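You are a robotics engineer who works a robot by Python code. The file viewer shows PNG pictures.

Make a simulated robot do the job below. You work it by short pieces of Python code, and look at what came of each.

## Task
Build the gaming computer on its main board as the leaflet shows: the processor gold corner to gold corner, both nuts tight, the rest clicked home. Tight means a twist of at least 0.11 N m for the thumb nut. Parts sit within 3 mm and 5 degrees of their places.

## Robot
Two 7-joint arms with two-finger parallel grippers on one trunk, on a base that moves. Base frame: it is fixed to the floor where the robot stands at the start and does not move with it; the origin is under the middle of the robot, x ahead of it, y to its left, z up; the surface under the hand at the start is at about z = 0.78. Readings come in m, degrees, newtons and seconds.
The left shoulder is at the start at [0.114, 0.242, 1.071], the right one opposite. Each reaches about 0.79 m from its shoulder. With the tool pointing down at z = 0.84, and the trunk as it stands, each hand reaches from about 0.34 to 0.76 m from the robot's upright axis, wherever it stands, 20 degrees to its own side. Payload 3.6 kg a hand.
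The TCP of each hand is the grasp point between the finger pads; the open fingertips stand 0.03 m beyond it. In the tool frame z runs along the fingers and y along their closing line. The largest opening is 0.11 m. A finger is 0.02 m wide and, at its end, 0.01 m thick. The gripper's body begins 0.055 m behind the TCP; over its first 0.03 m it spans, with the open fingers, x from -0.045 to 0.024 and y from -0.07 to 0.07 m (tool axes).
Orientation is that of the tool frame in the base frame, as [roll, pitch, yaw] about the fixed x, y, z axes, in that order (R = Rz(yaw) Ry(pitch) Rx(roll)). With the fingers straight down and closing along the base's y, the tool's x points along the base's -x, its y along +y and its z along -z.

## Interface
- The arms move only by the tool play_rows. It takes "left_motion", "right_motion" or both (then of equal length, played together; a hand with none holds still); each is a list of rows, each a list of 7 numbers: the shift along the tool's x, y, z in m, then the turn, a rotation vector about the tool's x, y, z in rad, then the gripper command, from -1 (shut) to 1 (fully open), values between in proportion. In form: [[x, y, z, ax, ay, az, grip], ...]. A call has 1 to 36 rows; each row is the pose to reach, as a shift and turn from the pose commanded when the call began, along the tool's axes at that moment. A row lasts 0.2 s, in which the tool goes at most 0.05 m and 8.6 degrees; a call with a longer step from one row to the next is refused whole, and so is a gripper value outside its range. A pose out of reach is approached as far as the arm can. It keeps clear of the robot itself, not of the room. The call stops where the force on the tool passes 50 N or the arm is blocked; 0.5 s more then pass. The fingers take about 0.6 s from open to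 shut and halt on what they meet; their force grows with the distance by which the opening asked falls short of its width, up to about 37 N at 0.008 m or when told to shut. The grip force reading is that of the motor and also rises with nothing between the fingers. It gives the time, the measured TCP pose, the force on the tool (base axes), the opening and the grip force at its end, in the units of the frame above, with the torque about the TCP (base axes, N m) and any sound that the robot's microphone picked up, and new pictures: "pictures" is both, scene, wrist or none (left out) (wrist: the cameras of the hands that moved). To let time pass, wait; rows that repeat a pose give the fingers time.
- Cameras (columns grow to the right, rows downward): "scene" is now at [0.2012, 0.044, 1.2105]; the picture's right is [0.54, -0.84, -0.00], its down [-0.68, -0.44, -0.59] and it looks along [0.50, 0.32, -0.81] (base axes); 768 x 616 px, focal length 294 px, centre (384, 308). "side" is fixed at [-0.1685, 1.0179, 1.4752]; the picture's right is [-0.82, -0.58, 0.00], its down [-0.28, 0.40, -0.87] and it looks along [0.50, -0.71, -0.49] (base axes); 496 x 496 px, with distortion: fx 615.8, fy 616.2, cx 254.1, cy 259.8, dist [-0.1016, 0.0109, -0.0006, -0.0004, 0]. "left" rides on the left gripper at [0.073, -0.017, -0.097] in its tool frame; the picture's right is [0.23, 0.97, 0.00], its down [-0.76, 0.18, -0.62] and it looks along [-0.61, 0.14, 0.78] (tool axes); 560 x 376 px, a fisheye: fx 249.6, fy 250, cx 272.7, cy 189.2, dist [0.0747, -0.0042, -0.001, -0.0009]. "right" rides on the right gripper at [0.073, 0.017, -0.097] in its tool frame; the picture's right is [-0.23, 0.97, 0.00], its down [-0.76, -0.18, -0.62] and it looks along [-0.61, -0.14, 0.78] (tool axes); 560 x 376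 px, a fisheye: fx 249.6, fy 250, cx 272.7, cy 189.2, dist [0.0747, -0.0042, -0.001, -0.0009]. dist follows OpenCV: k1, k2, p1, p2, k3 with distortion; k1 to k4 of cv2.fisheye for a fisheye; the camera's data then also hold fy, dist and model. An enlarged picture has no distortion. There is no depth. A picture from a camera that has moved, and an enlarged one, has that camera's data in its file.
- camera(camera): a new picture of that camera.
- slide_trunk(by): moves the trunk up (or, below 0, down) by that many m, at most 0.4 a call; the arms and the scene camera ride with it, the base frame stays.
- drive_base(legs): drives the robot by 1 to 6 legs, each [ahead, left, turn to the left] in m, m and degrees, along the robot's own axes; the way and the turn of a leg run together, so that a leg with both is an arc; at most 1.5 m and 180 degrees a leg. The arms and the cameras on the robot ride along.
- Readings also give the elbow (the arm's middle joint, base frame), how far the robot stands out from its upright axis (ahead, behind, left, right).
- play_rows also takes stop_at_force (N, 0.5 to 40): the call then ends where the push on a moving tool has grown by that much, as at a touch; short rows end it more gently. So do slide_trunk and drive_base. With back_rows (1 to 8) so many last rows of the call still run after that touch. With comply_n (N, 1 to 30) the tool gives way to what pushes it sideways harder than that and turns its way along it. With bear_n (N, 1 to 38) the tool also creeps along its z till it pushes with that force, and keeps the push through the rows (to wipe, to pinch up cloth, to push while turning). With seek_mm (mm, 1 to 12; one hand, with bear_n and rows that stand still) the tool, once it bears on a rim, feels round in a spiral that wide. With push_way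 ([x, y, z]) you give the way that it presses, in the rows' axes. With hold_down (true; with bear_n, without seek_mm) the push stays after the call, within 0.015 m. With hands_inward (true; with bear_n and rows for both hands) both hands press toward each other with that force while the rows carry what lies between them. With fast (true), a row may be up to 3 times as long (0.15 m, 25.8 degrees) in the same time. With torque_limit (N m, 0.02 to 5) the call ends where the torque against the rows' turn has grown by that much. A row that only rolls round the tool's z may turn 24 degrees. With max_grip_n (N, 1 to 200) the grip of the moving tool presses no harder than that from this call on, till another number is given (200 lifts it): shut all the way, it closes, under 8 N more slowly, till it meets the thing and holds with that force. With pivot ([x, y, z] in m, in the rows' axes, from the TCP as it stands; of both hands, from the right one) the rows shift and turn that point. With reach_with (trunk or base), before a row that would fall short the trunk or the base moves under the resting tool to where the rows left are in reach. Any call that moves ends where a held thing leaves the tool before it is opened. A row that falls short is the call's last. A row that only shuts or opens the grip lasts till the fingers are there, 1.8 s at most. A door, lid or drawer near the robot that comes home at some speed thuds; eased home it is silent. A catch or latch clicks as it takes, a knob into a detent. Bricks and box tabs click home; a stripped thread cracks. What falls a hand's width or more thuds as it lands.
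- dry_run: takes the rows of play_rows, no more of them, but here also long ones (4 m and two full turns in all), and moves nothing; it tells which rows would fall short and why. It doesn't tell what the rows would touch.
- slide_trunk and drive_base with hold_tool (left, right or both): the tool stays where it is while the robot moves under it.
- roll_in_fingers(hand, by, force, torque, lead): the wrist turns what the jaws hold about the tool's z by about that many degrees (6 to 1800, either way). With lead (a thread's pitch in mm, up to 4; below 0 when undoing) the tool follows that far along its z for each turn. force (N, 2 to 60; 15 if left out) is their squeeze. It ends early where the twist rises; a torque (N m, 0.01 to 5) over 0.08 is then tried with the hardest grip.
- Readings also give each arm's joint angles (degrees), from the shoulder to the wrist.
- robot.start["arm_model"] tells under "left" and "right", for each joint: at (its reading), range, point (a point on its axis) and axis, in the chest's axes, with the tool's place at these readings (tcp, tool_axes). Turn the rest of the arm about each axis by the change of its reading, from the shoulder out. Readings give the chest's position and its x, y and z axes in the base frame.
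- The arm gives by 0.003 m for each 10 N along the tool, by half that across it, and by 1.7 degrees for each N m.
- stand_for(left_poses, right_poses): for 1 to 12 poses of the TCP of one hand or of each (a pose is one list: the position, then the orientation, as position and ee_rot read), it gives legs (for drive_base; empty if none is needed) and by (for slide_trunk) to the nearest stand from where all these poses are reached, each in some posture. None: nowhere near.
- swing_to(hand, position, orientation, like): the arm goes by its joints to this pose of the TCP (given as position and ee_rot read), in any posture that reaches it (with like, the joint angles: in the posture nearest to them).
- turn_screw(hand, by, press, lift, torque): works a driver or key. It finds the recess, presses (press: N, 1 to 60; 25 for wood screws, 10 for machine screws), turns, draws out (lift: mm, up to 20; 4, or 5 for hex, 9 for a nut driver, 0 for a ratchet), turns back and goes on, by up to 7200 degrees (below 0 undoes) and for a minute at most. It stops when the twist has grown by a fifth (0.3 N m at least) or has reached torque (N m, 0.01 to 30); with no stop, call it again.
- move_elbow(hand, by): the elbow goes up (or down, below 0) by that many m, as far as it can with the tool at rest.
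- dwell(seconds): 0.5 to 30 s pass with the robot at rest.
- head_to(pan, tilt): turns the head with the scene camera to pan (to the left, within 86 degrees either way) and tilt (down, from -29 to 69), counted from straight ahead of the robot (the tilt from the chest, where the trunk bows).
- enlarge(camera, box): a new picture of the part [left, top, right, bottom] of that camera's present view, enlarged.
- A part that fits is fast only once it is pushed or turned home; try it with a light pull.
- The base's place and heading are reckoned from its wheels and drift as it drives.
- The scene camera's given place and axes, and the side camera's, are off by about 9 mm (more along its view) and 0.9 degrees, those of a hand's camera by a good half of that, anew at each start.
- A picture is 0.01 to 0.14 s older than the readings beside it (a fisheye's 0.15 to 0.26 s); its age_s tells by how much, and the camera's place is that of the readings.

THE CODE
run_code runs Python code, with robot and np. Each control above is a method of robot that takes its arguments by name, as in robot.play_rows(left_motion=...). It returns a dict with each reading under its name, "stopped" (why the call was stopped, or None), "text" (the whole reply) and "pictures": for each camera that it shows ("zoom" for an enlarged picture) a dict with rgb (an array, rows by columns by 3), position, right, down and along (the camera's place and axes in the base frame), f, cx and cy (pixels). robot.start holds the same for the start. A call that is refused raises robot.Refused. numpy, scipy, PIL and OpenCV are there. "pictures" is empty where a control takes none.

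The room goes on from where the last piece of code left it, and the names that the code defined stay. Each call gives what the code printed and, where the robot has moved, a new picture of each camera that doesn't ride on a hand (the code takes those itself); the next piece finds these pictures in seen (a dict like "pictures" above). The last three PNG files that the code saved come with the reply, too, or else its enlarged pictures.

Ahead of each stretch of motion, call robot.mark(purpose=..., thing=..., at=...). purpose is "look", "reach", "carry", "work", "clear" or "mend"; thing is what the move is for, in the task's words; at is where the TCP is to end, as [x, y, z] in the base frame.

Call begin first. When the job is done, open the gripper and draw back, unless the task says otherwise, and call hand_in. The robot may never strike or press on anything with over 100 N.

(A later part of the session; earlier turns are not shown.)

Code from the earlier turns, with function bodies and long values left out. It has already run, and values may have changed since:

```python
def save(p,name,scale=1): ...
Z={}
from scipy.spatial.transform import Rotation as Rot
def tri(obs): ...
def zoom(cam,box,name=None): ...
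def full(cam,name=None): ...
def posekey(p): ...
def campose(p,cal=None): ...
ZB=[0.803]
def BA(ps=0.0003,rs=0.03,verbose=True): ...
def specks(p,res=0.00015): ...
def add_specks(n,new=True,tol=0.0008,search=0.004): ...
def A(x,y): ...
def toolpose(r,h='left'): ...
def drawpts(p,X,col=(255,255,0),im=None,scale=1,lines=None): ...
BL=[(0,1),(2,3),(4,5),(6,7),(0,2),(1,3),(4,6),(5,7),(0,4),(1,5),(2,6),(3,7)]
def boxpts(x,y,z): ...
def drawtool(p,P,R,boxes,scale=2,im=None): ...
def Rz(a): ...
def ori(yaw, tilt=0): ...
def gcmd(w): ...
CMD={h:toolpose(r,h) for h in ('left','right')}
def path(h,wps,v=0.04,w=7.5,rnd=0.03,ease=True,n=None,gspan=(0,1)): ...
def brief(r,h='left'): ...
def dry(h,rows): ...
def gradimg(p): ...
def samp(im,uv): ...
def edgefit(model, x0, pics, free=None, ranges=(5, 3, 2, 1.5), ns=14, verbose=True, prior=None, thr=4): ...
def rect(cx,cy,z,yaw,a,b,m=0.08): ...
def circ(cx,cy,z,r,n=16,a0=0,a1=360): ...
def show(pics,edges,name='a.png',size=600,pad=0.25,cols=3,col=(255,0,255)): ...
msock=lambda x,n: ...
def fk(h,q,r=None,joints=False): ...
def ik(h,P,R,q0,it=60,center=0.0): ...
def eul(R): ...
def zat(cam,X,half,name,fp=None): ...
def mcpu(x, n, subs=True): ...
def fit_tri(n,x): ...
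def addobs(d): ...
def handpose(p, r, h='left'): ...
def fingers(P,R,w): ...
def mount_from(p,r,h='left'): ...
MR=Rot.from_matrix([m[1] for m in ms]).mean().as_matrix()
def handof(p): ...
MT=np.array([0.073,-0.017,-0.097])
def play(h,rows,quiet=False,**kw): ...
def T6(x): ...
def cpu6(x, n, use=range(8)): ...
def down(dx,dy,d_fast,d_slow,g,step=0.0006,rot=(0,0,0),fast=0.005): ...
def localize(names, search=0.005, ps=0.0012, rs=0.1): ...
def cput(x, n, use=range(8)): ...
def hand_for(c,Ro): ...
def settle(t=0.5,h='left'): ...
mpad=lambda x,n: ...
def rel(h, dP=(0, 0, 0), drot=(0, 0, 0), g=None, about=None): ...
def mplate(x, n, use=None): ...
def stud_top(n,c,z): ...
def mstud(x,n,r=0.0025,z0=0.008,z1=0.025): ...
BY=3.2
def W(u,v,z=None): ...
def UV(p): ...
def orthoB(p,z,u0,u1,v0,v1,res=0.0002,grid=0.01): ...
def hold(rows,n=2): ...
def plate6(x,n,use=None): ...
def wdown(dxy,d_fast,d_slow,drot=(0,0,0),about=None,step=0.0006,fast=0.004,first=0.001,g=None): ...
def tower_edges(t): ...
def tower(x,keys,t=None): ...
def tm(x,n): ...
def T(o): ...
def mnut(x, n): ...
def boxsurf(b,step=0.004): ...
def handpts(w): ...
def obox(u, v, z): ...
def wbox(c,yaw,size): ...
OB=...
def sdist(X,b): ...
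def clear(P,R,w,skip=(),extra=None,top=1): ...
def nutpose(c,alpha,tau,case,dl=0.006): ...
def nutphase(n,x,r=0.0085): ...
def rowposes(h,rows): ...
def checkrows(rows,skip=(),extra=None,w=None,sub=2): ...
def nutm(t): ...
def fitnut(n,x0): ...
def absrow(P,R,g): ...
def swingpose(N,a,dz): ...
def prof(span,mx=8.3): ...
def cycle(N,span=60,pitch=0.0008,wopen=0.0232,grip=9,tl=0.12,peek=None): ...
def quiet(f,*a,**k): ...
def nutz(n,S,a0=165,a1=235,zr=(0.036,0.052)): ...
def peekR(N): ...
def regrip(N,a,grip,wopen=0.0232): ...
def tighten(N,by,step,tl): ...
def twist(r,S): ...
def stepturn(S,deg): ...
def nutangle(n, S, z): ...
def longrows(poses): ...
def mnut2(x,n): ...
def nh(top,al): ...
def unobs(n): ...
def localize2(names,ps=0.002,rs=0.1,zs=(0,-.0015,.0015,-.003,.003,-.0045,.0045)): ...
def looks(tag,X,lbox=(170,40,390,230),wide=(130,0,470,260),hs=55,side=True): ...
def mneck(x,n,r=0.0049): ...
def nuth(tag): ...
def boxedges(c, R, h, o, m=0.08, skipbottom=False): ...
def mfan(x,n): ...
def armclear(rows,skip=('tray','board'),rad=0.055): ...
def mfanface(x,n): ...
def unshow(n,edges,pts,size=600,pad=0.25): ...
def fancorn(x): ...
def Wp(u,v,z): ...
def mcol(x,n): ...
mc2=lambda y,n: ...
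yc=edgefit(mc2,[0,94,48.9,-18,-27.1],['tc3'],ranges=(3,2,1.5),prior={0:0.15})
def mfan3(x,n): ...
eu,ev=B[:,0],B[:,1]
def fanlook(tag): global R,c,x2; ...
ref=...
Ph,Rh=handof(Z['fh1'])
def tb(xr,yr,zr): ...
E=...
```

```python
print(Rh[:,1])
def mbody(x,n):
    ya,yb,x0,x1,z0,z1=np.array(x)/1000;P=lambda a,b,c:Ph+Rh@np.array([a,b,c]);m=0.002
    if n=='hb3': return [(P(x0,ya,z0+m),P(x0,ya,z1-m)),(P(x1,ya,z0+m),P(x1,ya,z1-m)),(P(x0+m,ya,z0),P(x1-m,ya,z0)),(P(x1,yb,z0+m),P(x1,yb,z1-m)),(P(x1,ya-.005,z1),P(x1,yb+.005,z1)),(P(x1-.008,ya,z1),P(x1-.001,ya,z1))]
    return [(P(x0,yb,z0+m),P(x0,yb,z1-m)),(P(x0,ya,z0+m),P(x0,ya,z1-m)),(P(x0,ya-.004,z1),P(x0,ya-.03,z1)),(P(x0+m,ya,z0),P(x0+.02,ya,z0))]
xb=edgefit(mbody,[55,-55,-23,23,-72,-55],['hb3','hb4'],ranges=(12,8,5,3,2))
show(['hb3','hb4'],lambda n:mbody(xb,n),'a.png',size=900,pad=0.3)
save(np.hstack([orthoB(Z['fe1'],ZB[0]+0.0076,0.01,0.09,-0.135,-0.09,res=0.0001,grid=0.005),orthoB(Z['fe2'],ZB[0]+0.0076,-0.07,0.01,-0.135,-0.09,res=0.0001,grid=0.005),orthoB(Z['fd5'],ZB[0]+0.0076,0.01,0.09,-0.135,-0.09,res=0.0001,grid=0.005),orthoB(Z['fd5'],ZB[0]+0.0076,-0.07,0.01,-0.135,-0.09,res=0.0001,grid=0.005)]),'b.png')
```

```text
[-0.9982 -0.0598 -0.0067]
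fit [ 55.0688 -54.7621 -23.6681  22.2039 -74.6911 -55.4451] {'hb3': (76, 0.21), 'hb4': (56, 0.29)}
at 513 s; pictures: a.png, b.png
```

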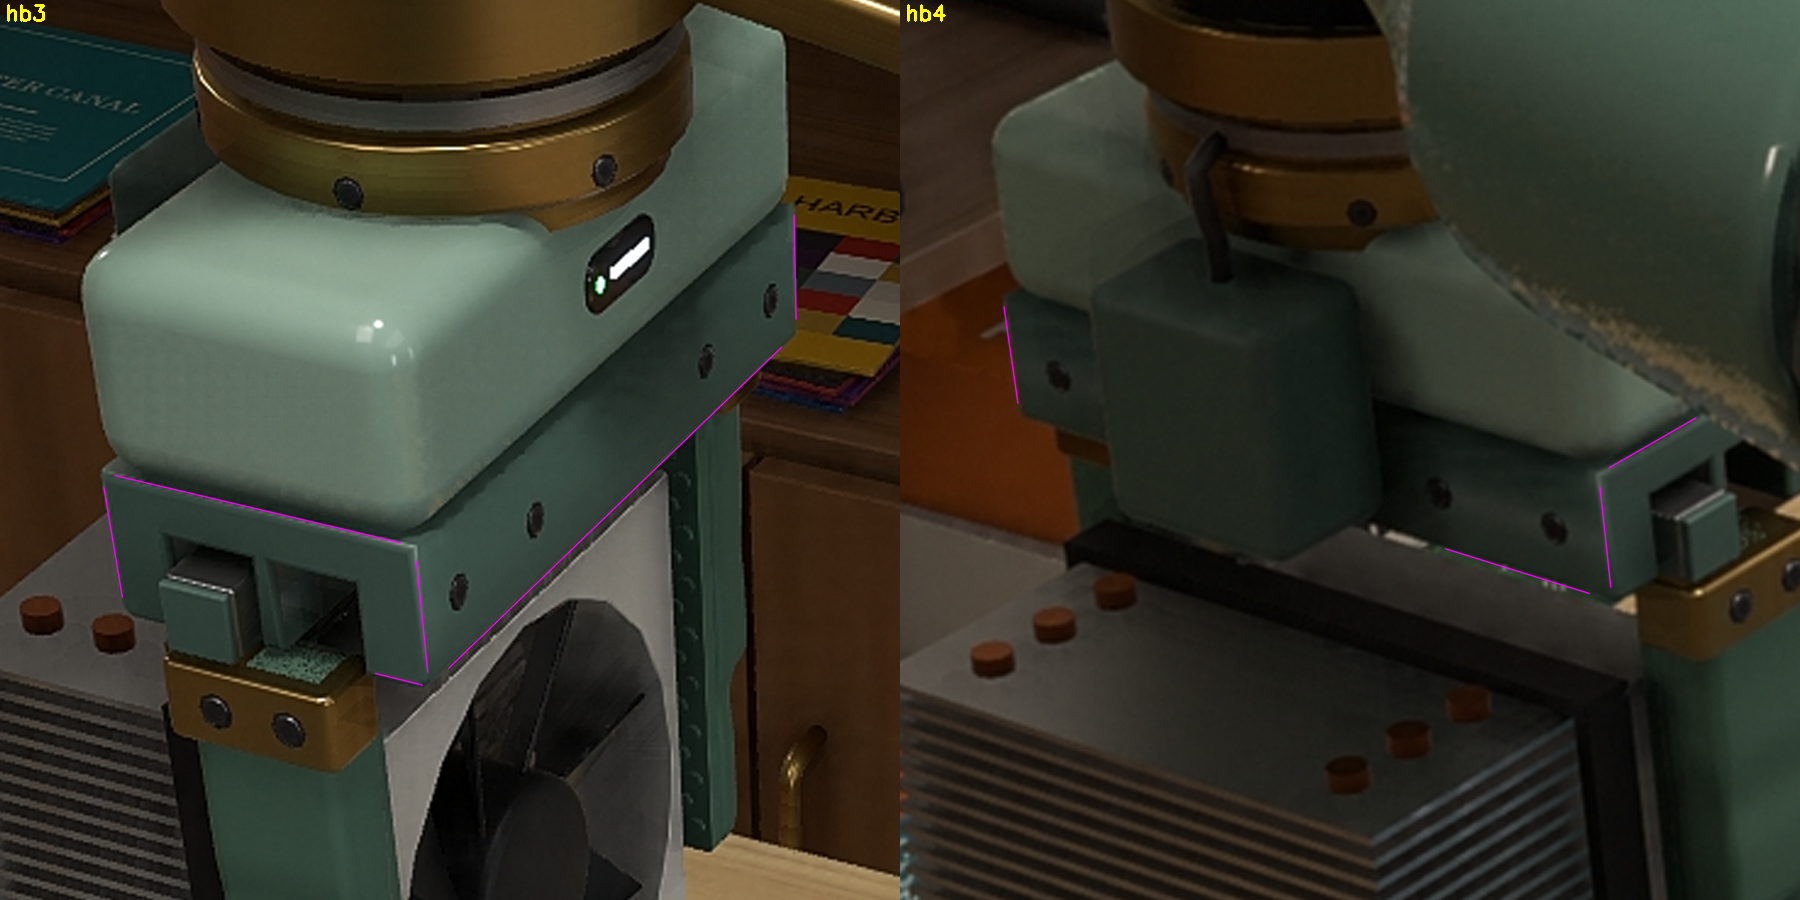

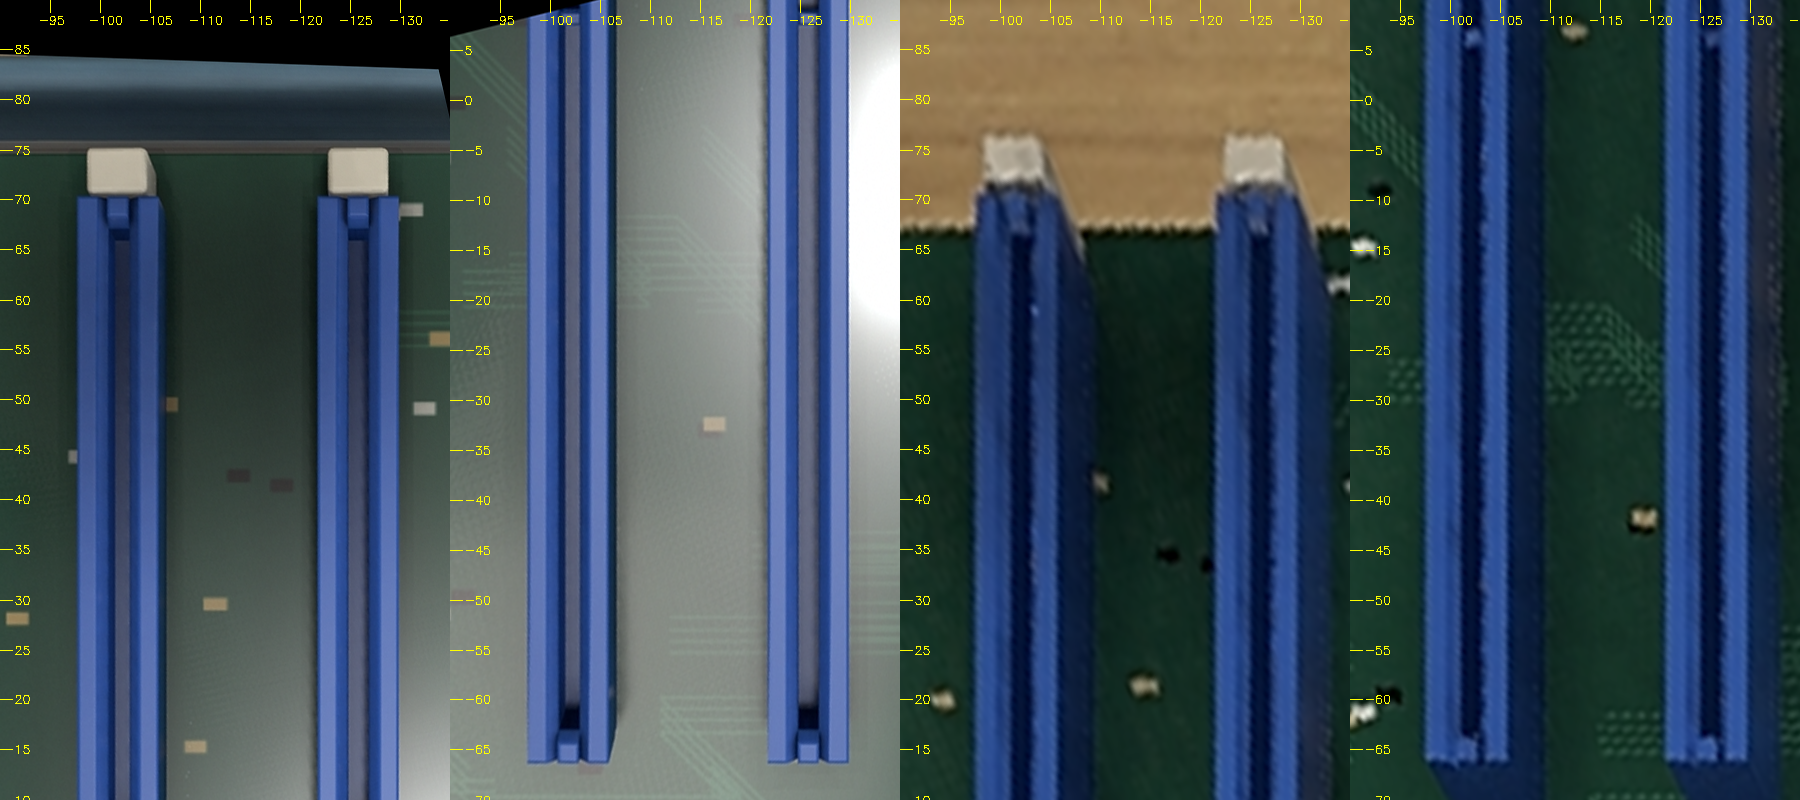

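```python
zat('scene',(0.517,0.13,0.81),50,'ra3');zat('side',(0.517,0.13,0.81),45,'ra4')
print(posekey(Z['ra3'])==posekey(Z['fh3']),posekey(Z['ra4'])==posekey(Z['fh4']))
save(Z['ra3'],'a.png',1.7);save(Z['ra4'],'b.png',2.4)
LF=[k for k in Z if k.startswith('leaf')];print(LF,[Z[k]['rgb'].shape for k in LF])
zoom('scene',[690,262,768,340],'leaf7');save(Z['leaf7'],'c.png',1.5)
```

```text
True True
['leaf', 'leaf2', 'leaf3', 'leaf6', 'leafF'] [(616, 768, 3), (616, 768, 3), (616, 768, 3), (616, 768, 3), (616, 768, 3)]
at 513 s; pictures: a.png, b.png, c.png
```

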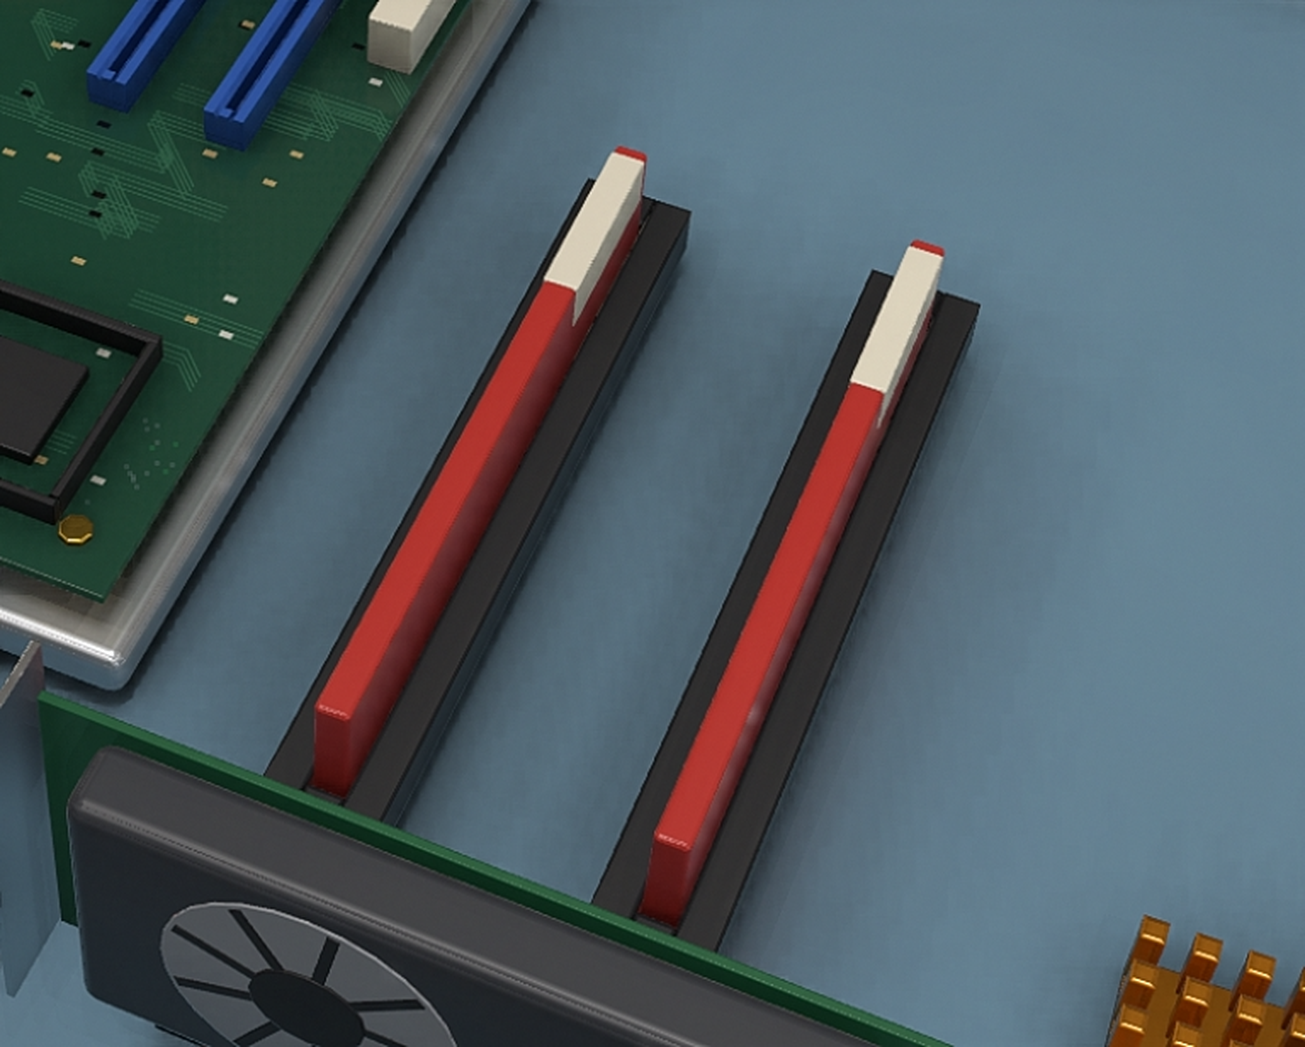

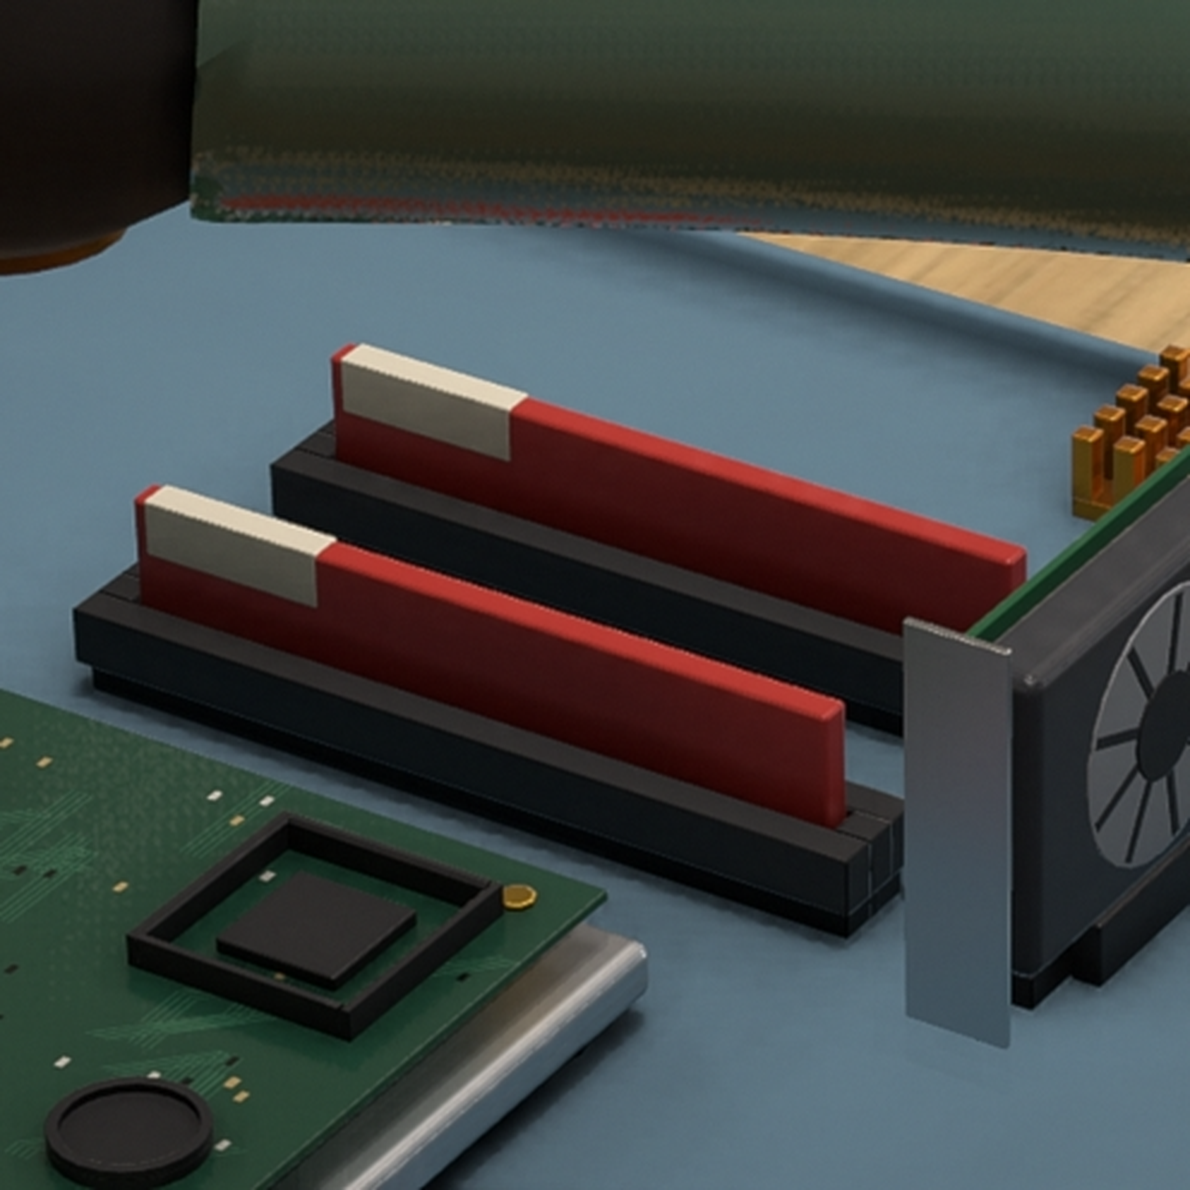

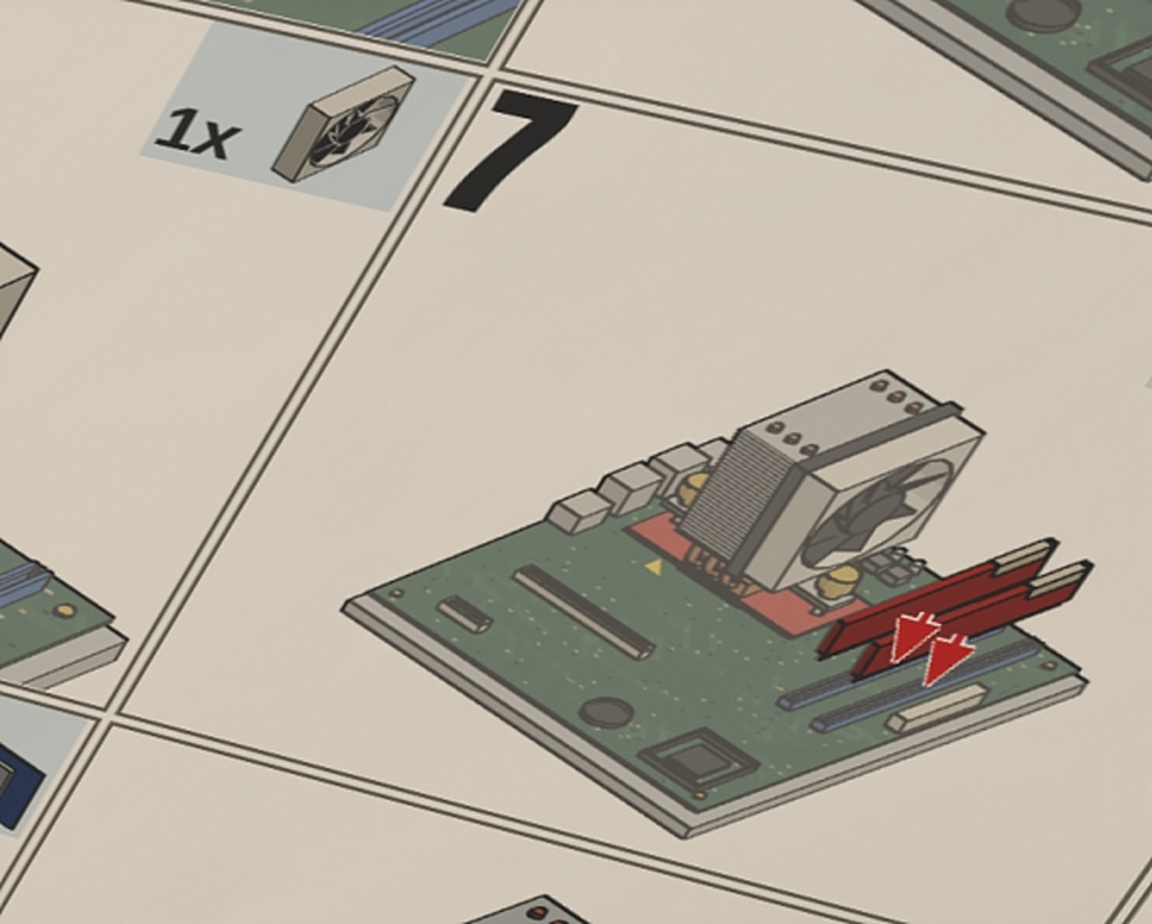

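```python
def mram(x,n,hv=0.017):
    # x: top centre xyz, roll,pitch,yaw, length, thickness
    c,R=T6(x);L,t=x[6]/2,x[7]/2;P=lambda a,b,d:c+R@np.array([a,b,d]);o=R.T@(campose(Z[n])[0]-c);sy=1 if o[1]>0 else -1;sx=1 if o[0]>0 else -1
    E=[(P(-L*.95,s*t,0),P(L*.45,s*t,0)) for s in(1,-1)]+[(P(s*L,-t*.6,0),P(s*L,t*.6,0)) for s in(1,-1)]
    E+=[(P(sx*L,-sy*t,-.002),P(sx*L,-sy*t,-hv)),(P(sx*L,sy*t,-.002),P(sx*L,sy*t,-hv)),(P(-sx*L,sy*t,-.002),P(-sx*L,sy*t,-hv*.8))]
    return E
RAM={}
for k,(pa,pb,pc,pd) in {'ram1':((630,148),(333,710),(148,487),(833,702)),'ram2':((928,241),(673,838),(345,346),(1015,549))}.items():
    A=tri([(Z['ra3'],np.array(pa)/1.7),(Z['ra4'],np.array(pc)/2.4)]);Bq=tri([(Z['ra3'],np.array(pb)/1.7),(Z['ra4'],np.array(pd)/2.4)]);print(A,Bq)
    d=A[0]-Bq[0];x0=list((A[0]+Bq[0])/2)+[0,0,np.degrees(np.arctan2(d[1],d[0])),np.linalg.norm(d),0.007]
    RAM[k]=edgefit(lambda x,n:mram(x,n,0.012),x0,['ra3','ra4'],free=[0,1,2,3,5,6,7],ranges=(4,3,2,1.5))
show(['ra3','ra4'],lambda n:mram(RAM['ram1'],n)+mram(RAM['ram2'],n),'a.png',size=950,pad=0.1)
print('holder top',tri([(Z['ra3'],np.array((589,179))/1.7),(Z['ra4'],np.array((73,608))/2.4)]),tri([(Z['ra3'],np.array((872,270))/1.7),(Z['ra4'],np.array((271,464))/2.4)]))
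```

```text
(array([0.5819, 0.1633, 0.8249]), array([0.0001, 0.0001])) (array([0.4511, 0.1556, 0.8247]), array([0.0004, 0.0004]))
fit [ 0.5159  0.1594  0.8235 -0.5987  0.      3.1715  0.1305  0.0058] {'ra3': (93, 0.11), 'ra4': (96, 0.41)}
(array([0.585 , 0.1084, 0.8249]), array([0.0001, 0.0001])) (array([0.4544, 0.1011, 0.8245]), array([0.0003, 0.0003]))
fit [ 0.52    0.1046  0.8233 -0.1323  0.      3.1964  0.1323  0.0056] {'ra3': (90, 0.17), 'ra4': (79, 0.3)}
holder top (array([0.5906, 0.1735, 0.8041]), array([0.0002, 0.0002])) (array([0.5935, 0.1188, 0.8042]), array([0.0002, 0.0002]))
at 513 s; pictures: a.png
```

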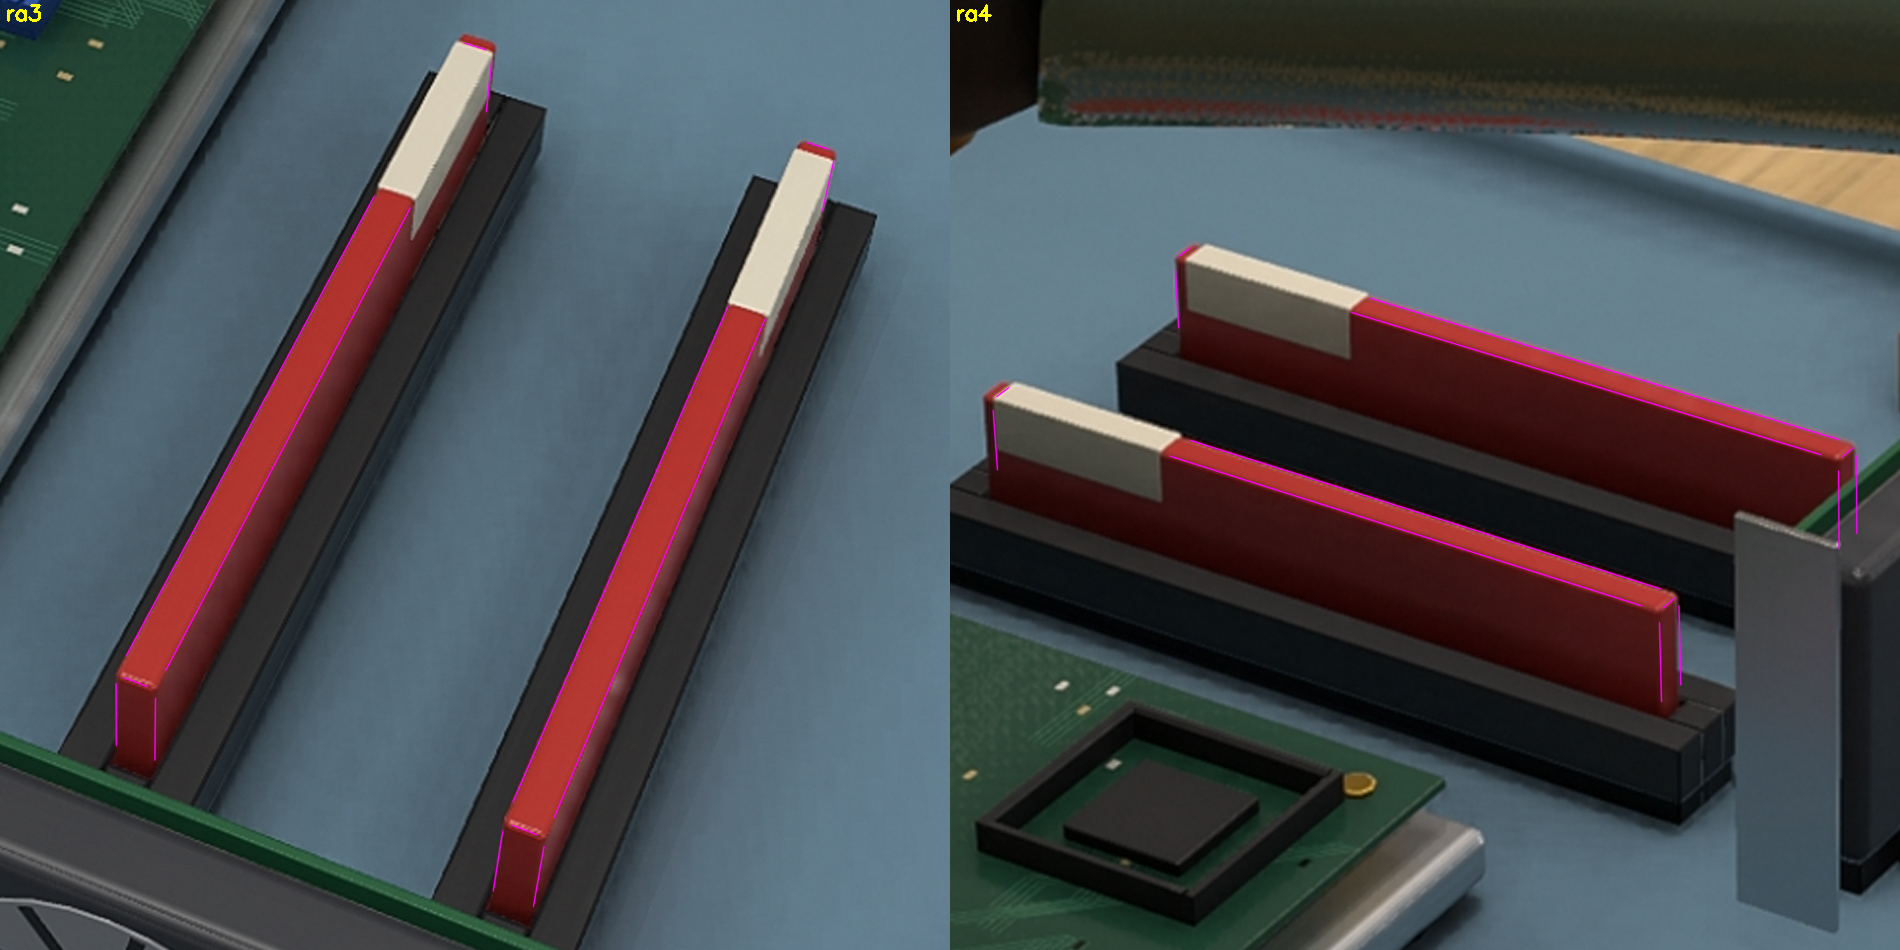

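```python
del _hc
_hc={}
def handpts(w):
    w=round(w,4)
    if w not in _hc:
        parts={'body':boxsurf(((-.024,.023),(-.0552,.0552),(-.100,-.055))),'motor':boxsurf(((-.045,-.024),(-.02,.02),(-.097,-.055)))}
        parts['tips']=np.vstack([boxsurf(((-.0105,.0105),(s*w/2,s*(w/2+.0105)),(0,.03)),0.002) for s in(1,-1)])
        parts['fingers']=np.vstack([boxsurf(((-.012,.012),(s*w/2,s*(w/2+.0155)),(-.045,0.007)),0.003) for s in(1,-1)]+[boxsurf(((-.015,.015),(s*w/2,s*(w/2+.0165)),(-.055,-0.043)),0.003) for s in(1,-1)])
        an=np.linspace(0,2*np.pi,48,endpoint=False)
        parts['wrist']=np.array([[0.043*np.cos(a),0.043*np.sin(a),z] for a in an for z in np.arange(-0.2,-0.096,0.008)])
        parts['cam']=np.vstack([MT+boxsurf(((-.017,.017),(-.017,.017),(-.032,0.003)))@MR.T,boxsurf(((.04,.075),(-.022,0),(-.135,-.112)))])
        _hc[w]=parts
    return _hc[w]
R1C=np.array([0.5167,0.1595,0.824]);R2C=np.array([0.5198,0.1046,0.824])
for k,c_ in(('ram1',R1C),('ram2',R2C)):
    OB[k]=wbox(c_-[0,0,0.015],BY,(0.133,0.0066,0.030));OB[k+'h']=wbox(np.r_[c_[:2],0.796],BY,(0.146,0.02,0.0164))
OB['fan']=obox((-46,46),(-46.2,-21),(48,140.2));OB['slots']=obox((-66.4,75),(-130,-97.8),(0,7.8))
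robot.mark(purpose='work',thing='fan',at=[float(a) for a in CMD['left'][0]+ev*0.003])
r=play('left',[rel('left',ev*d) for d in (0.002,0.0038,0.0038)])
Ph,Rh=fanlook('fi')
```

```text
t 513.8 stop: None | pos [0.6201, 0.322, 0.9185] rot [-179.8, -0.1, -86.5] F [0.3, -2.7, -1.1] T [-0.16, 0.04, 0.02] w 0.0916 gf 36.9 q [114.2, 44.5, -99.6, 74.8, 131.1, -107.1, 157.2]
    left joints allow a turn about the tool's z of: [360.0, -20.0]
    cmd [0.6208 0.3219 0.9167] meas-cmd mm [-0.7  0.1  1.8] deg [-0.01  0.34  0.24]
fi1 36 matched 36 shift mm [-0.03 -0.01] | fi2 48 matched 46 shift mm [0.03 0.01] | localized ['fi1', 'fi2'] [-0.96 -0.83 -0.5 ] [-0.019 -0.081  0.002] rms 0.06
fi3 50 matched 49 shift mm [0.67 0.56] | localized ['fi3'] [-0.7  -0.39  0.52] [0.013 0.041 0.068] rms 0.05
fi4 19 matched 19 shift mm [0. 0.] | localized ['fi4'] [-0.42 -0.05 -0.15] [-0.001  0.006  0.08 ] rms 0.06
hand [0.6215 0.3209 0.9175] hand-cmd [ 0.7  -1.06  0.77] [-0.12  0.16  0.16]
fit [ 0.6206  0.3294  0.9064 -0.1319 -0.0157  3.2187] {'fi1': (56, 0.15), 'fi3': (56, 0.15), 'fi4': (14, 0.2)}
fan uvz [  0.33 -33.69  94.24] rot in board [-0.13 -0.02  0.02] in tool [-8.59  0.47 11.08]
at 514 s; pictures: scene, side, a.png
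```

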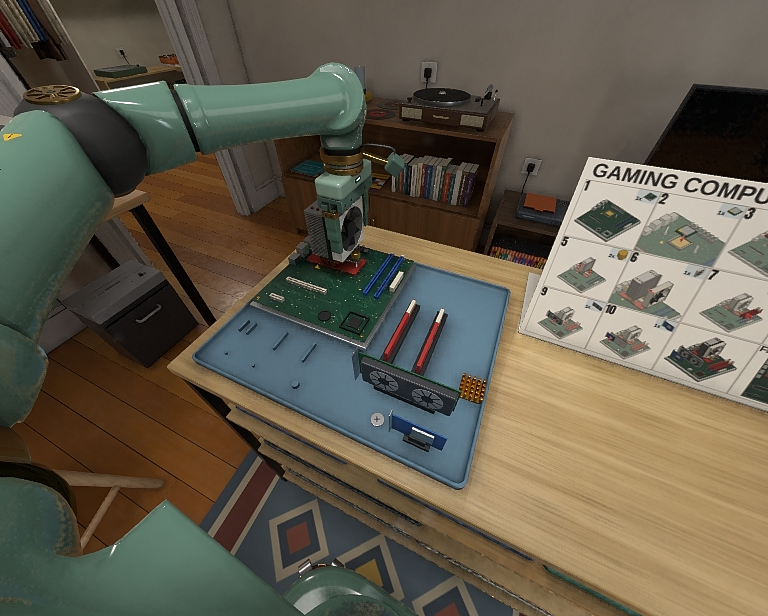

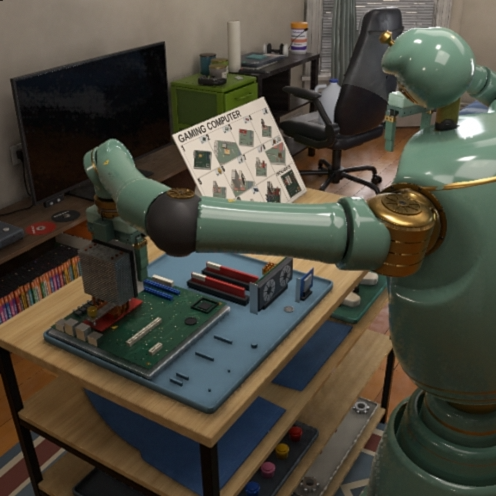

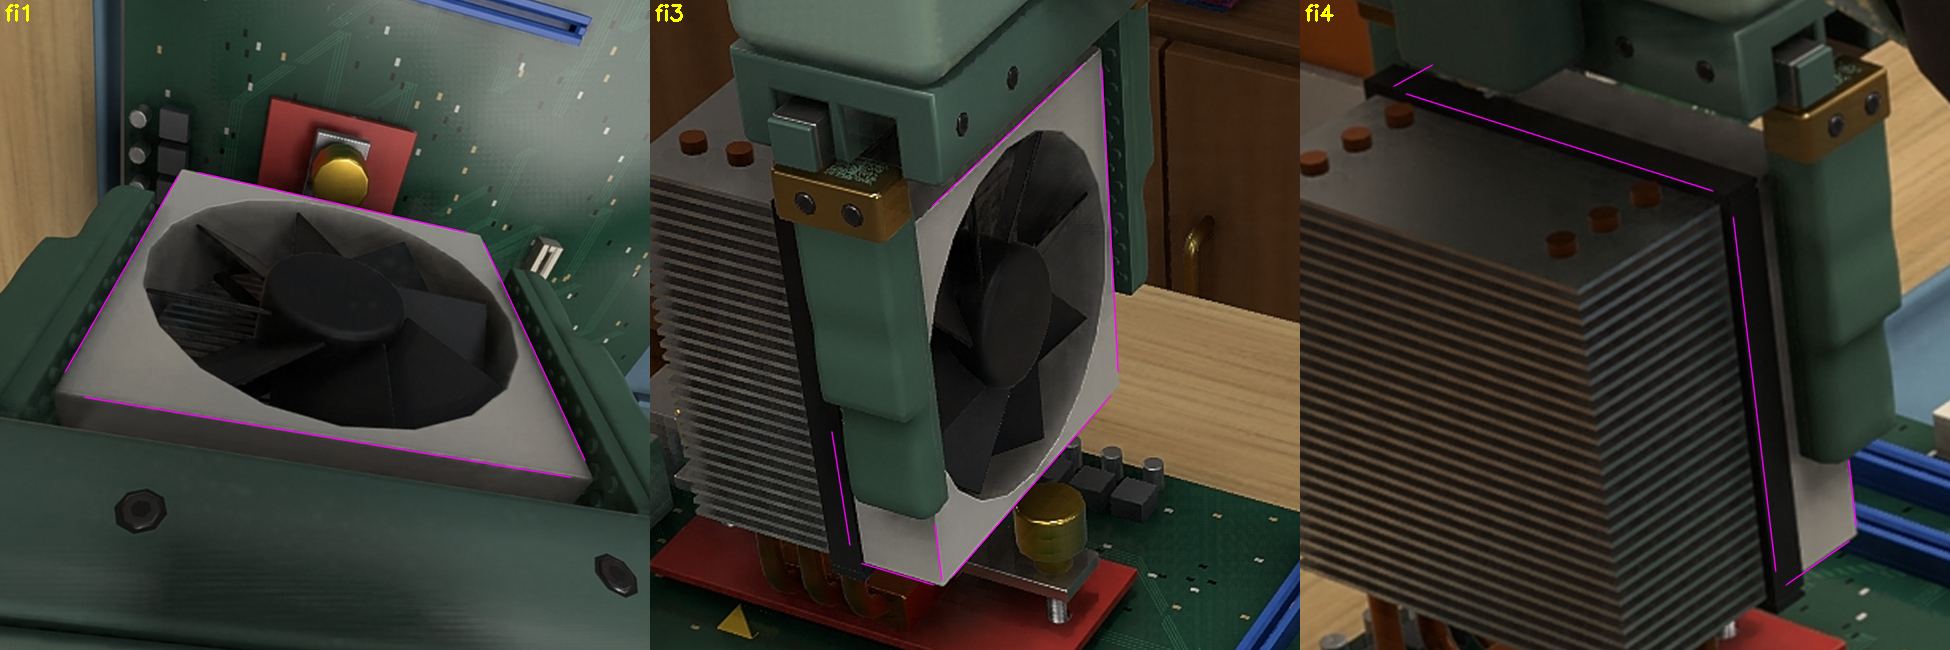

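```python
CMD['left']=(Ph+ev*0.0008,Rh)
robot.mark(purpose='clear',thing='fan',at=[float(a) for a in Ph-ev*0.04])
r=play('left',[rel('left',-ev*0.0008,g=gcmd(0.104))],quiet=True)
P0,R0=CMD['left'];Rr=ori(BY)
Pr=R1C+[0,0,-0.017+0.03]-Rr@np.array([-0.0005,0.0004,0])
robot.mark(purpose='reach',thing='RAM stick',at=[float(a) for a in Pr])
wps=[(P0-ev*0.04+[0,0,0.002],R0,gcmd(0.104)),(Pr+[0.02,0.03,0.075],ori(25),gcmd(0.04)),(Pr+[0,0,0.035],Rr,gcmd(0.022)),(Pr,Rr,gcmd(0.022))]
rows=hold(path('left',wps,v=0.033,w=8,rnd=0.025),2);checkrows(rows);armclear(rows)
r=play('left',rows)
p=full('left','rb0');save(p,'a.png',2)
zat('scene',(0.517,0.16,0.82),50,'rb3');zat('side',(0.517,0.16,0.82),45,'rb4')
show(['rb3','rb4'],lambda n:mram(list(R1C)+[0,0,BY,0.1325,0.0064],n)+fingers(Pr,Rr,0.022),'b.png',size=800,pad=0.3)
```

```text
18 rows; nearest: [((2.9, 'tips', 'ram1h'), 16.0), ((5.0, 'tips', 'fan'), 0.5), ((7.3, 'fingers', 'fan'), 1.5), ((7.3, 'tips', 'ram1'), 15.0)]
arm nearest (95, 'fan', 15) end q [  97.   38.  -88.  105.  117. -107.  104.] elbow [0.374 0.411 1.038]
t 518.2 stop: None | pos [0.5155, 0.1617, 0.8353] rot [179.7, 0.0, -176.9] F [0.6, 0.2, 0.0] T [0.0, -0.01, 0.0] w 0.0214 gf 0.1 q [97.7, 38.4, -89.9, 104.8, 116.6, -106.0, 103.2]
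    left joints allow a turn about the tool's z of: [300.0, -90.0] / left_mean force: [0.38, -0.39, 0.36]
    cmd [0.5162 0.1591 0.837 ] meas-cmd mm [-0.7  2.6 -1.7] deg [ 0.3   0.02 -0.1 ]
at 518 s; pictures: scene, side, a.png, b.png
```

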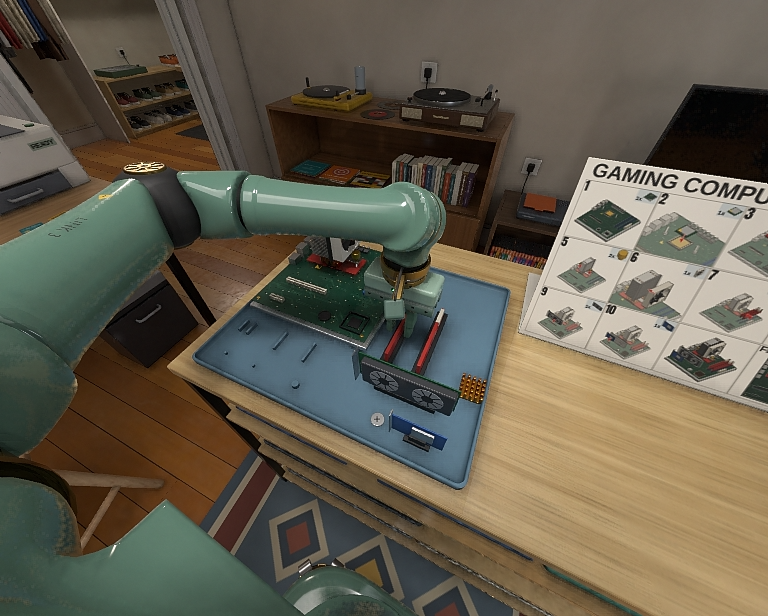

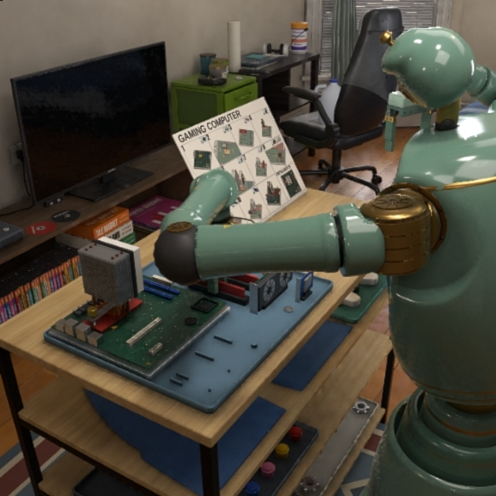

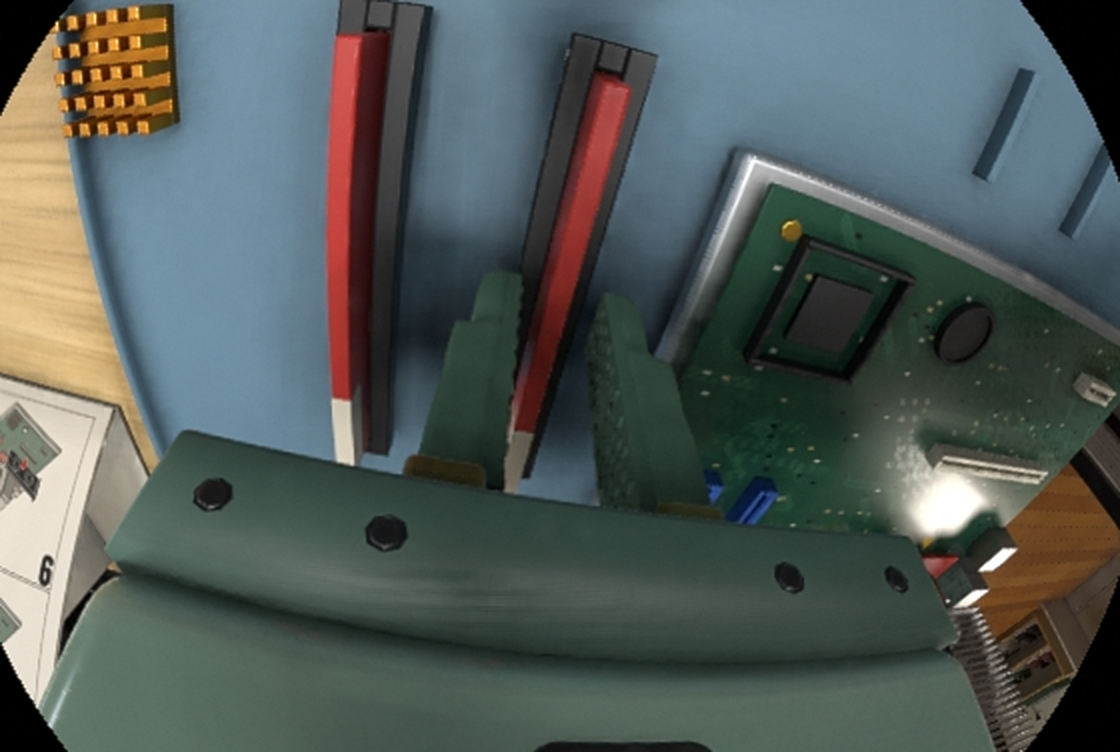

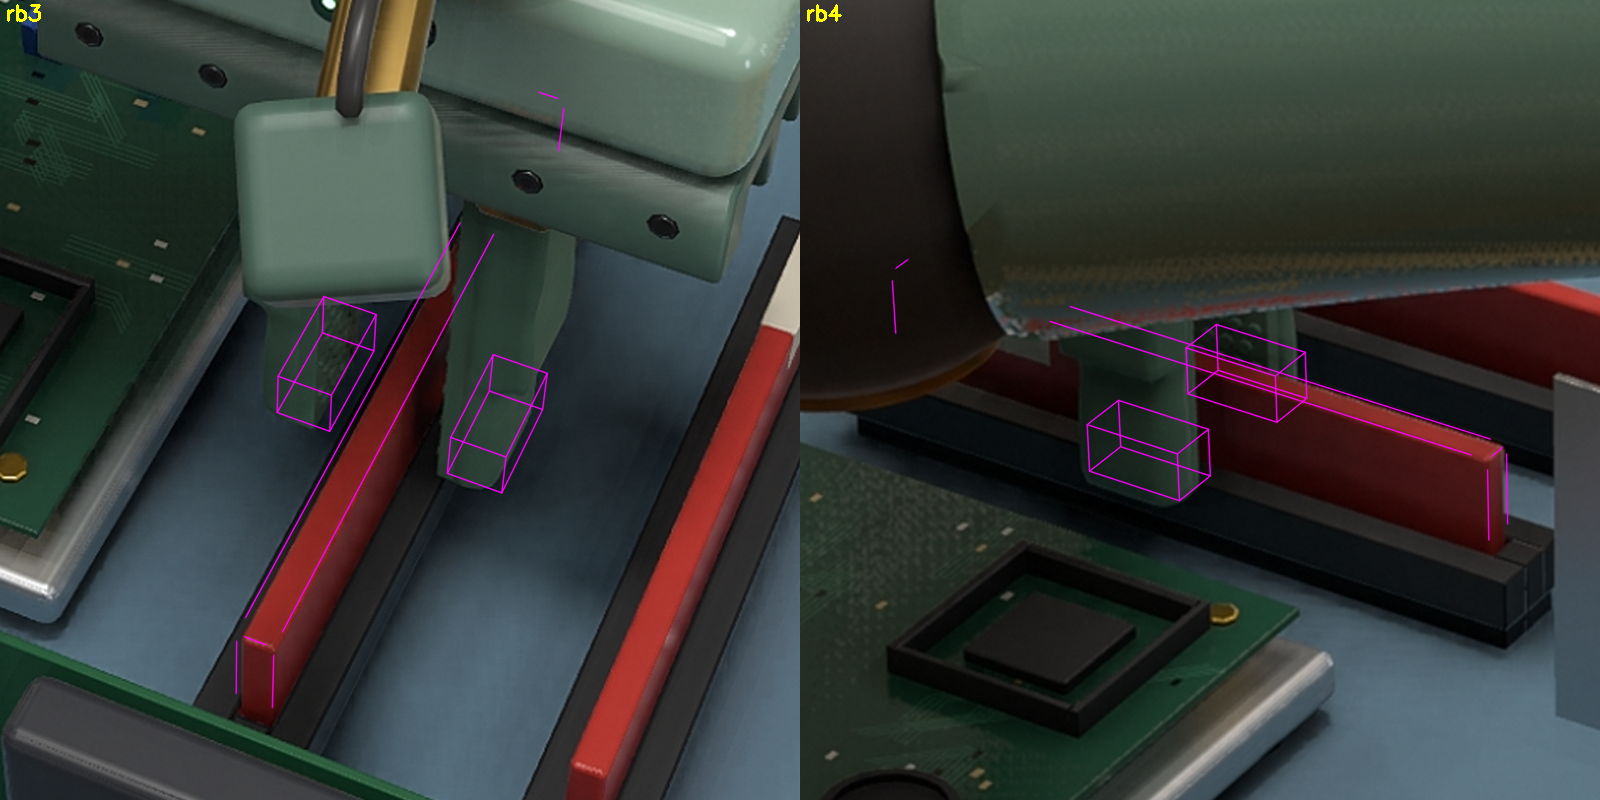

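```python
zoom('left',[200,15,420,250],'rb1');zoom('left',[330,70,540,270],'rb2');zoom('left',[360,105,470,205],'rb5');zoom('left',[445,130,520,200],'rb6');zoom('left',[15,0,105,80],'rb7')
quiet(localize2,['rb1','rb2']);localize(['rb1','rb2'],ps=0.002)
for g in('rb3','rb4'): localize([g])
Ph,Rh=handof(Z['rb1']);print(Ph,(Ph-CMD['left'][0])*1000,np.degrees(Rot.from_matrix(Rh@CMD['left'][1].T).as_rotvec()))
x=list(R1C)+[0,0,BY,0.1325,0.0064]
show(['rb1','rb3'],lambda n:mram(x,n)+fingers(Ph,Rh,0.0214),'a.png',size=900,pad=0.15)
print('stick top centre in tool',Rh.T@(R1C-Ph)*1000)
```

```text
rb1 13 matched 12 shift mm [0.02 0.01]
rb2 45 matched 41 shift mm [-0.01 -0.  ]
localized ['rb1', 'rb2'] [ 1.24  0.27 -0.72] [ 0.013 -0.047  0.159] rms 0.05
rb3 19 matched 19 shift mm [0.63 0.56]
localized ['rb3'] [-0.59 -0.46  0.39] [0.008 0.037 0.078] rms 0.05
rb4 20 matched 20 shift mm [-0.1   0.04]
localized ['rb4'] [-1.06  0.18 -0.33] [0.006 0.039 0.101] rms 0.08
[0.5144 0.1612 0.8361] [-1.8717  2.1173 -0.8703] [ 0.3065  0.1795 -0.2401]
stick top centre in tool [-2.2926 -1.8758 12.1131]
at 518 s; pictures: a.png
```

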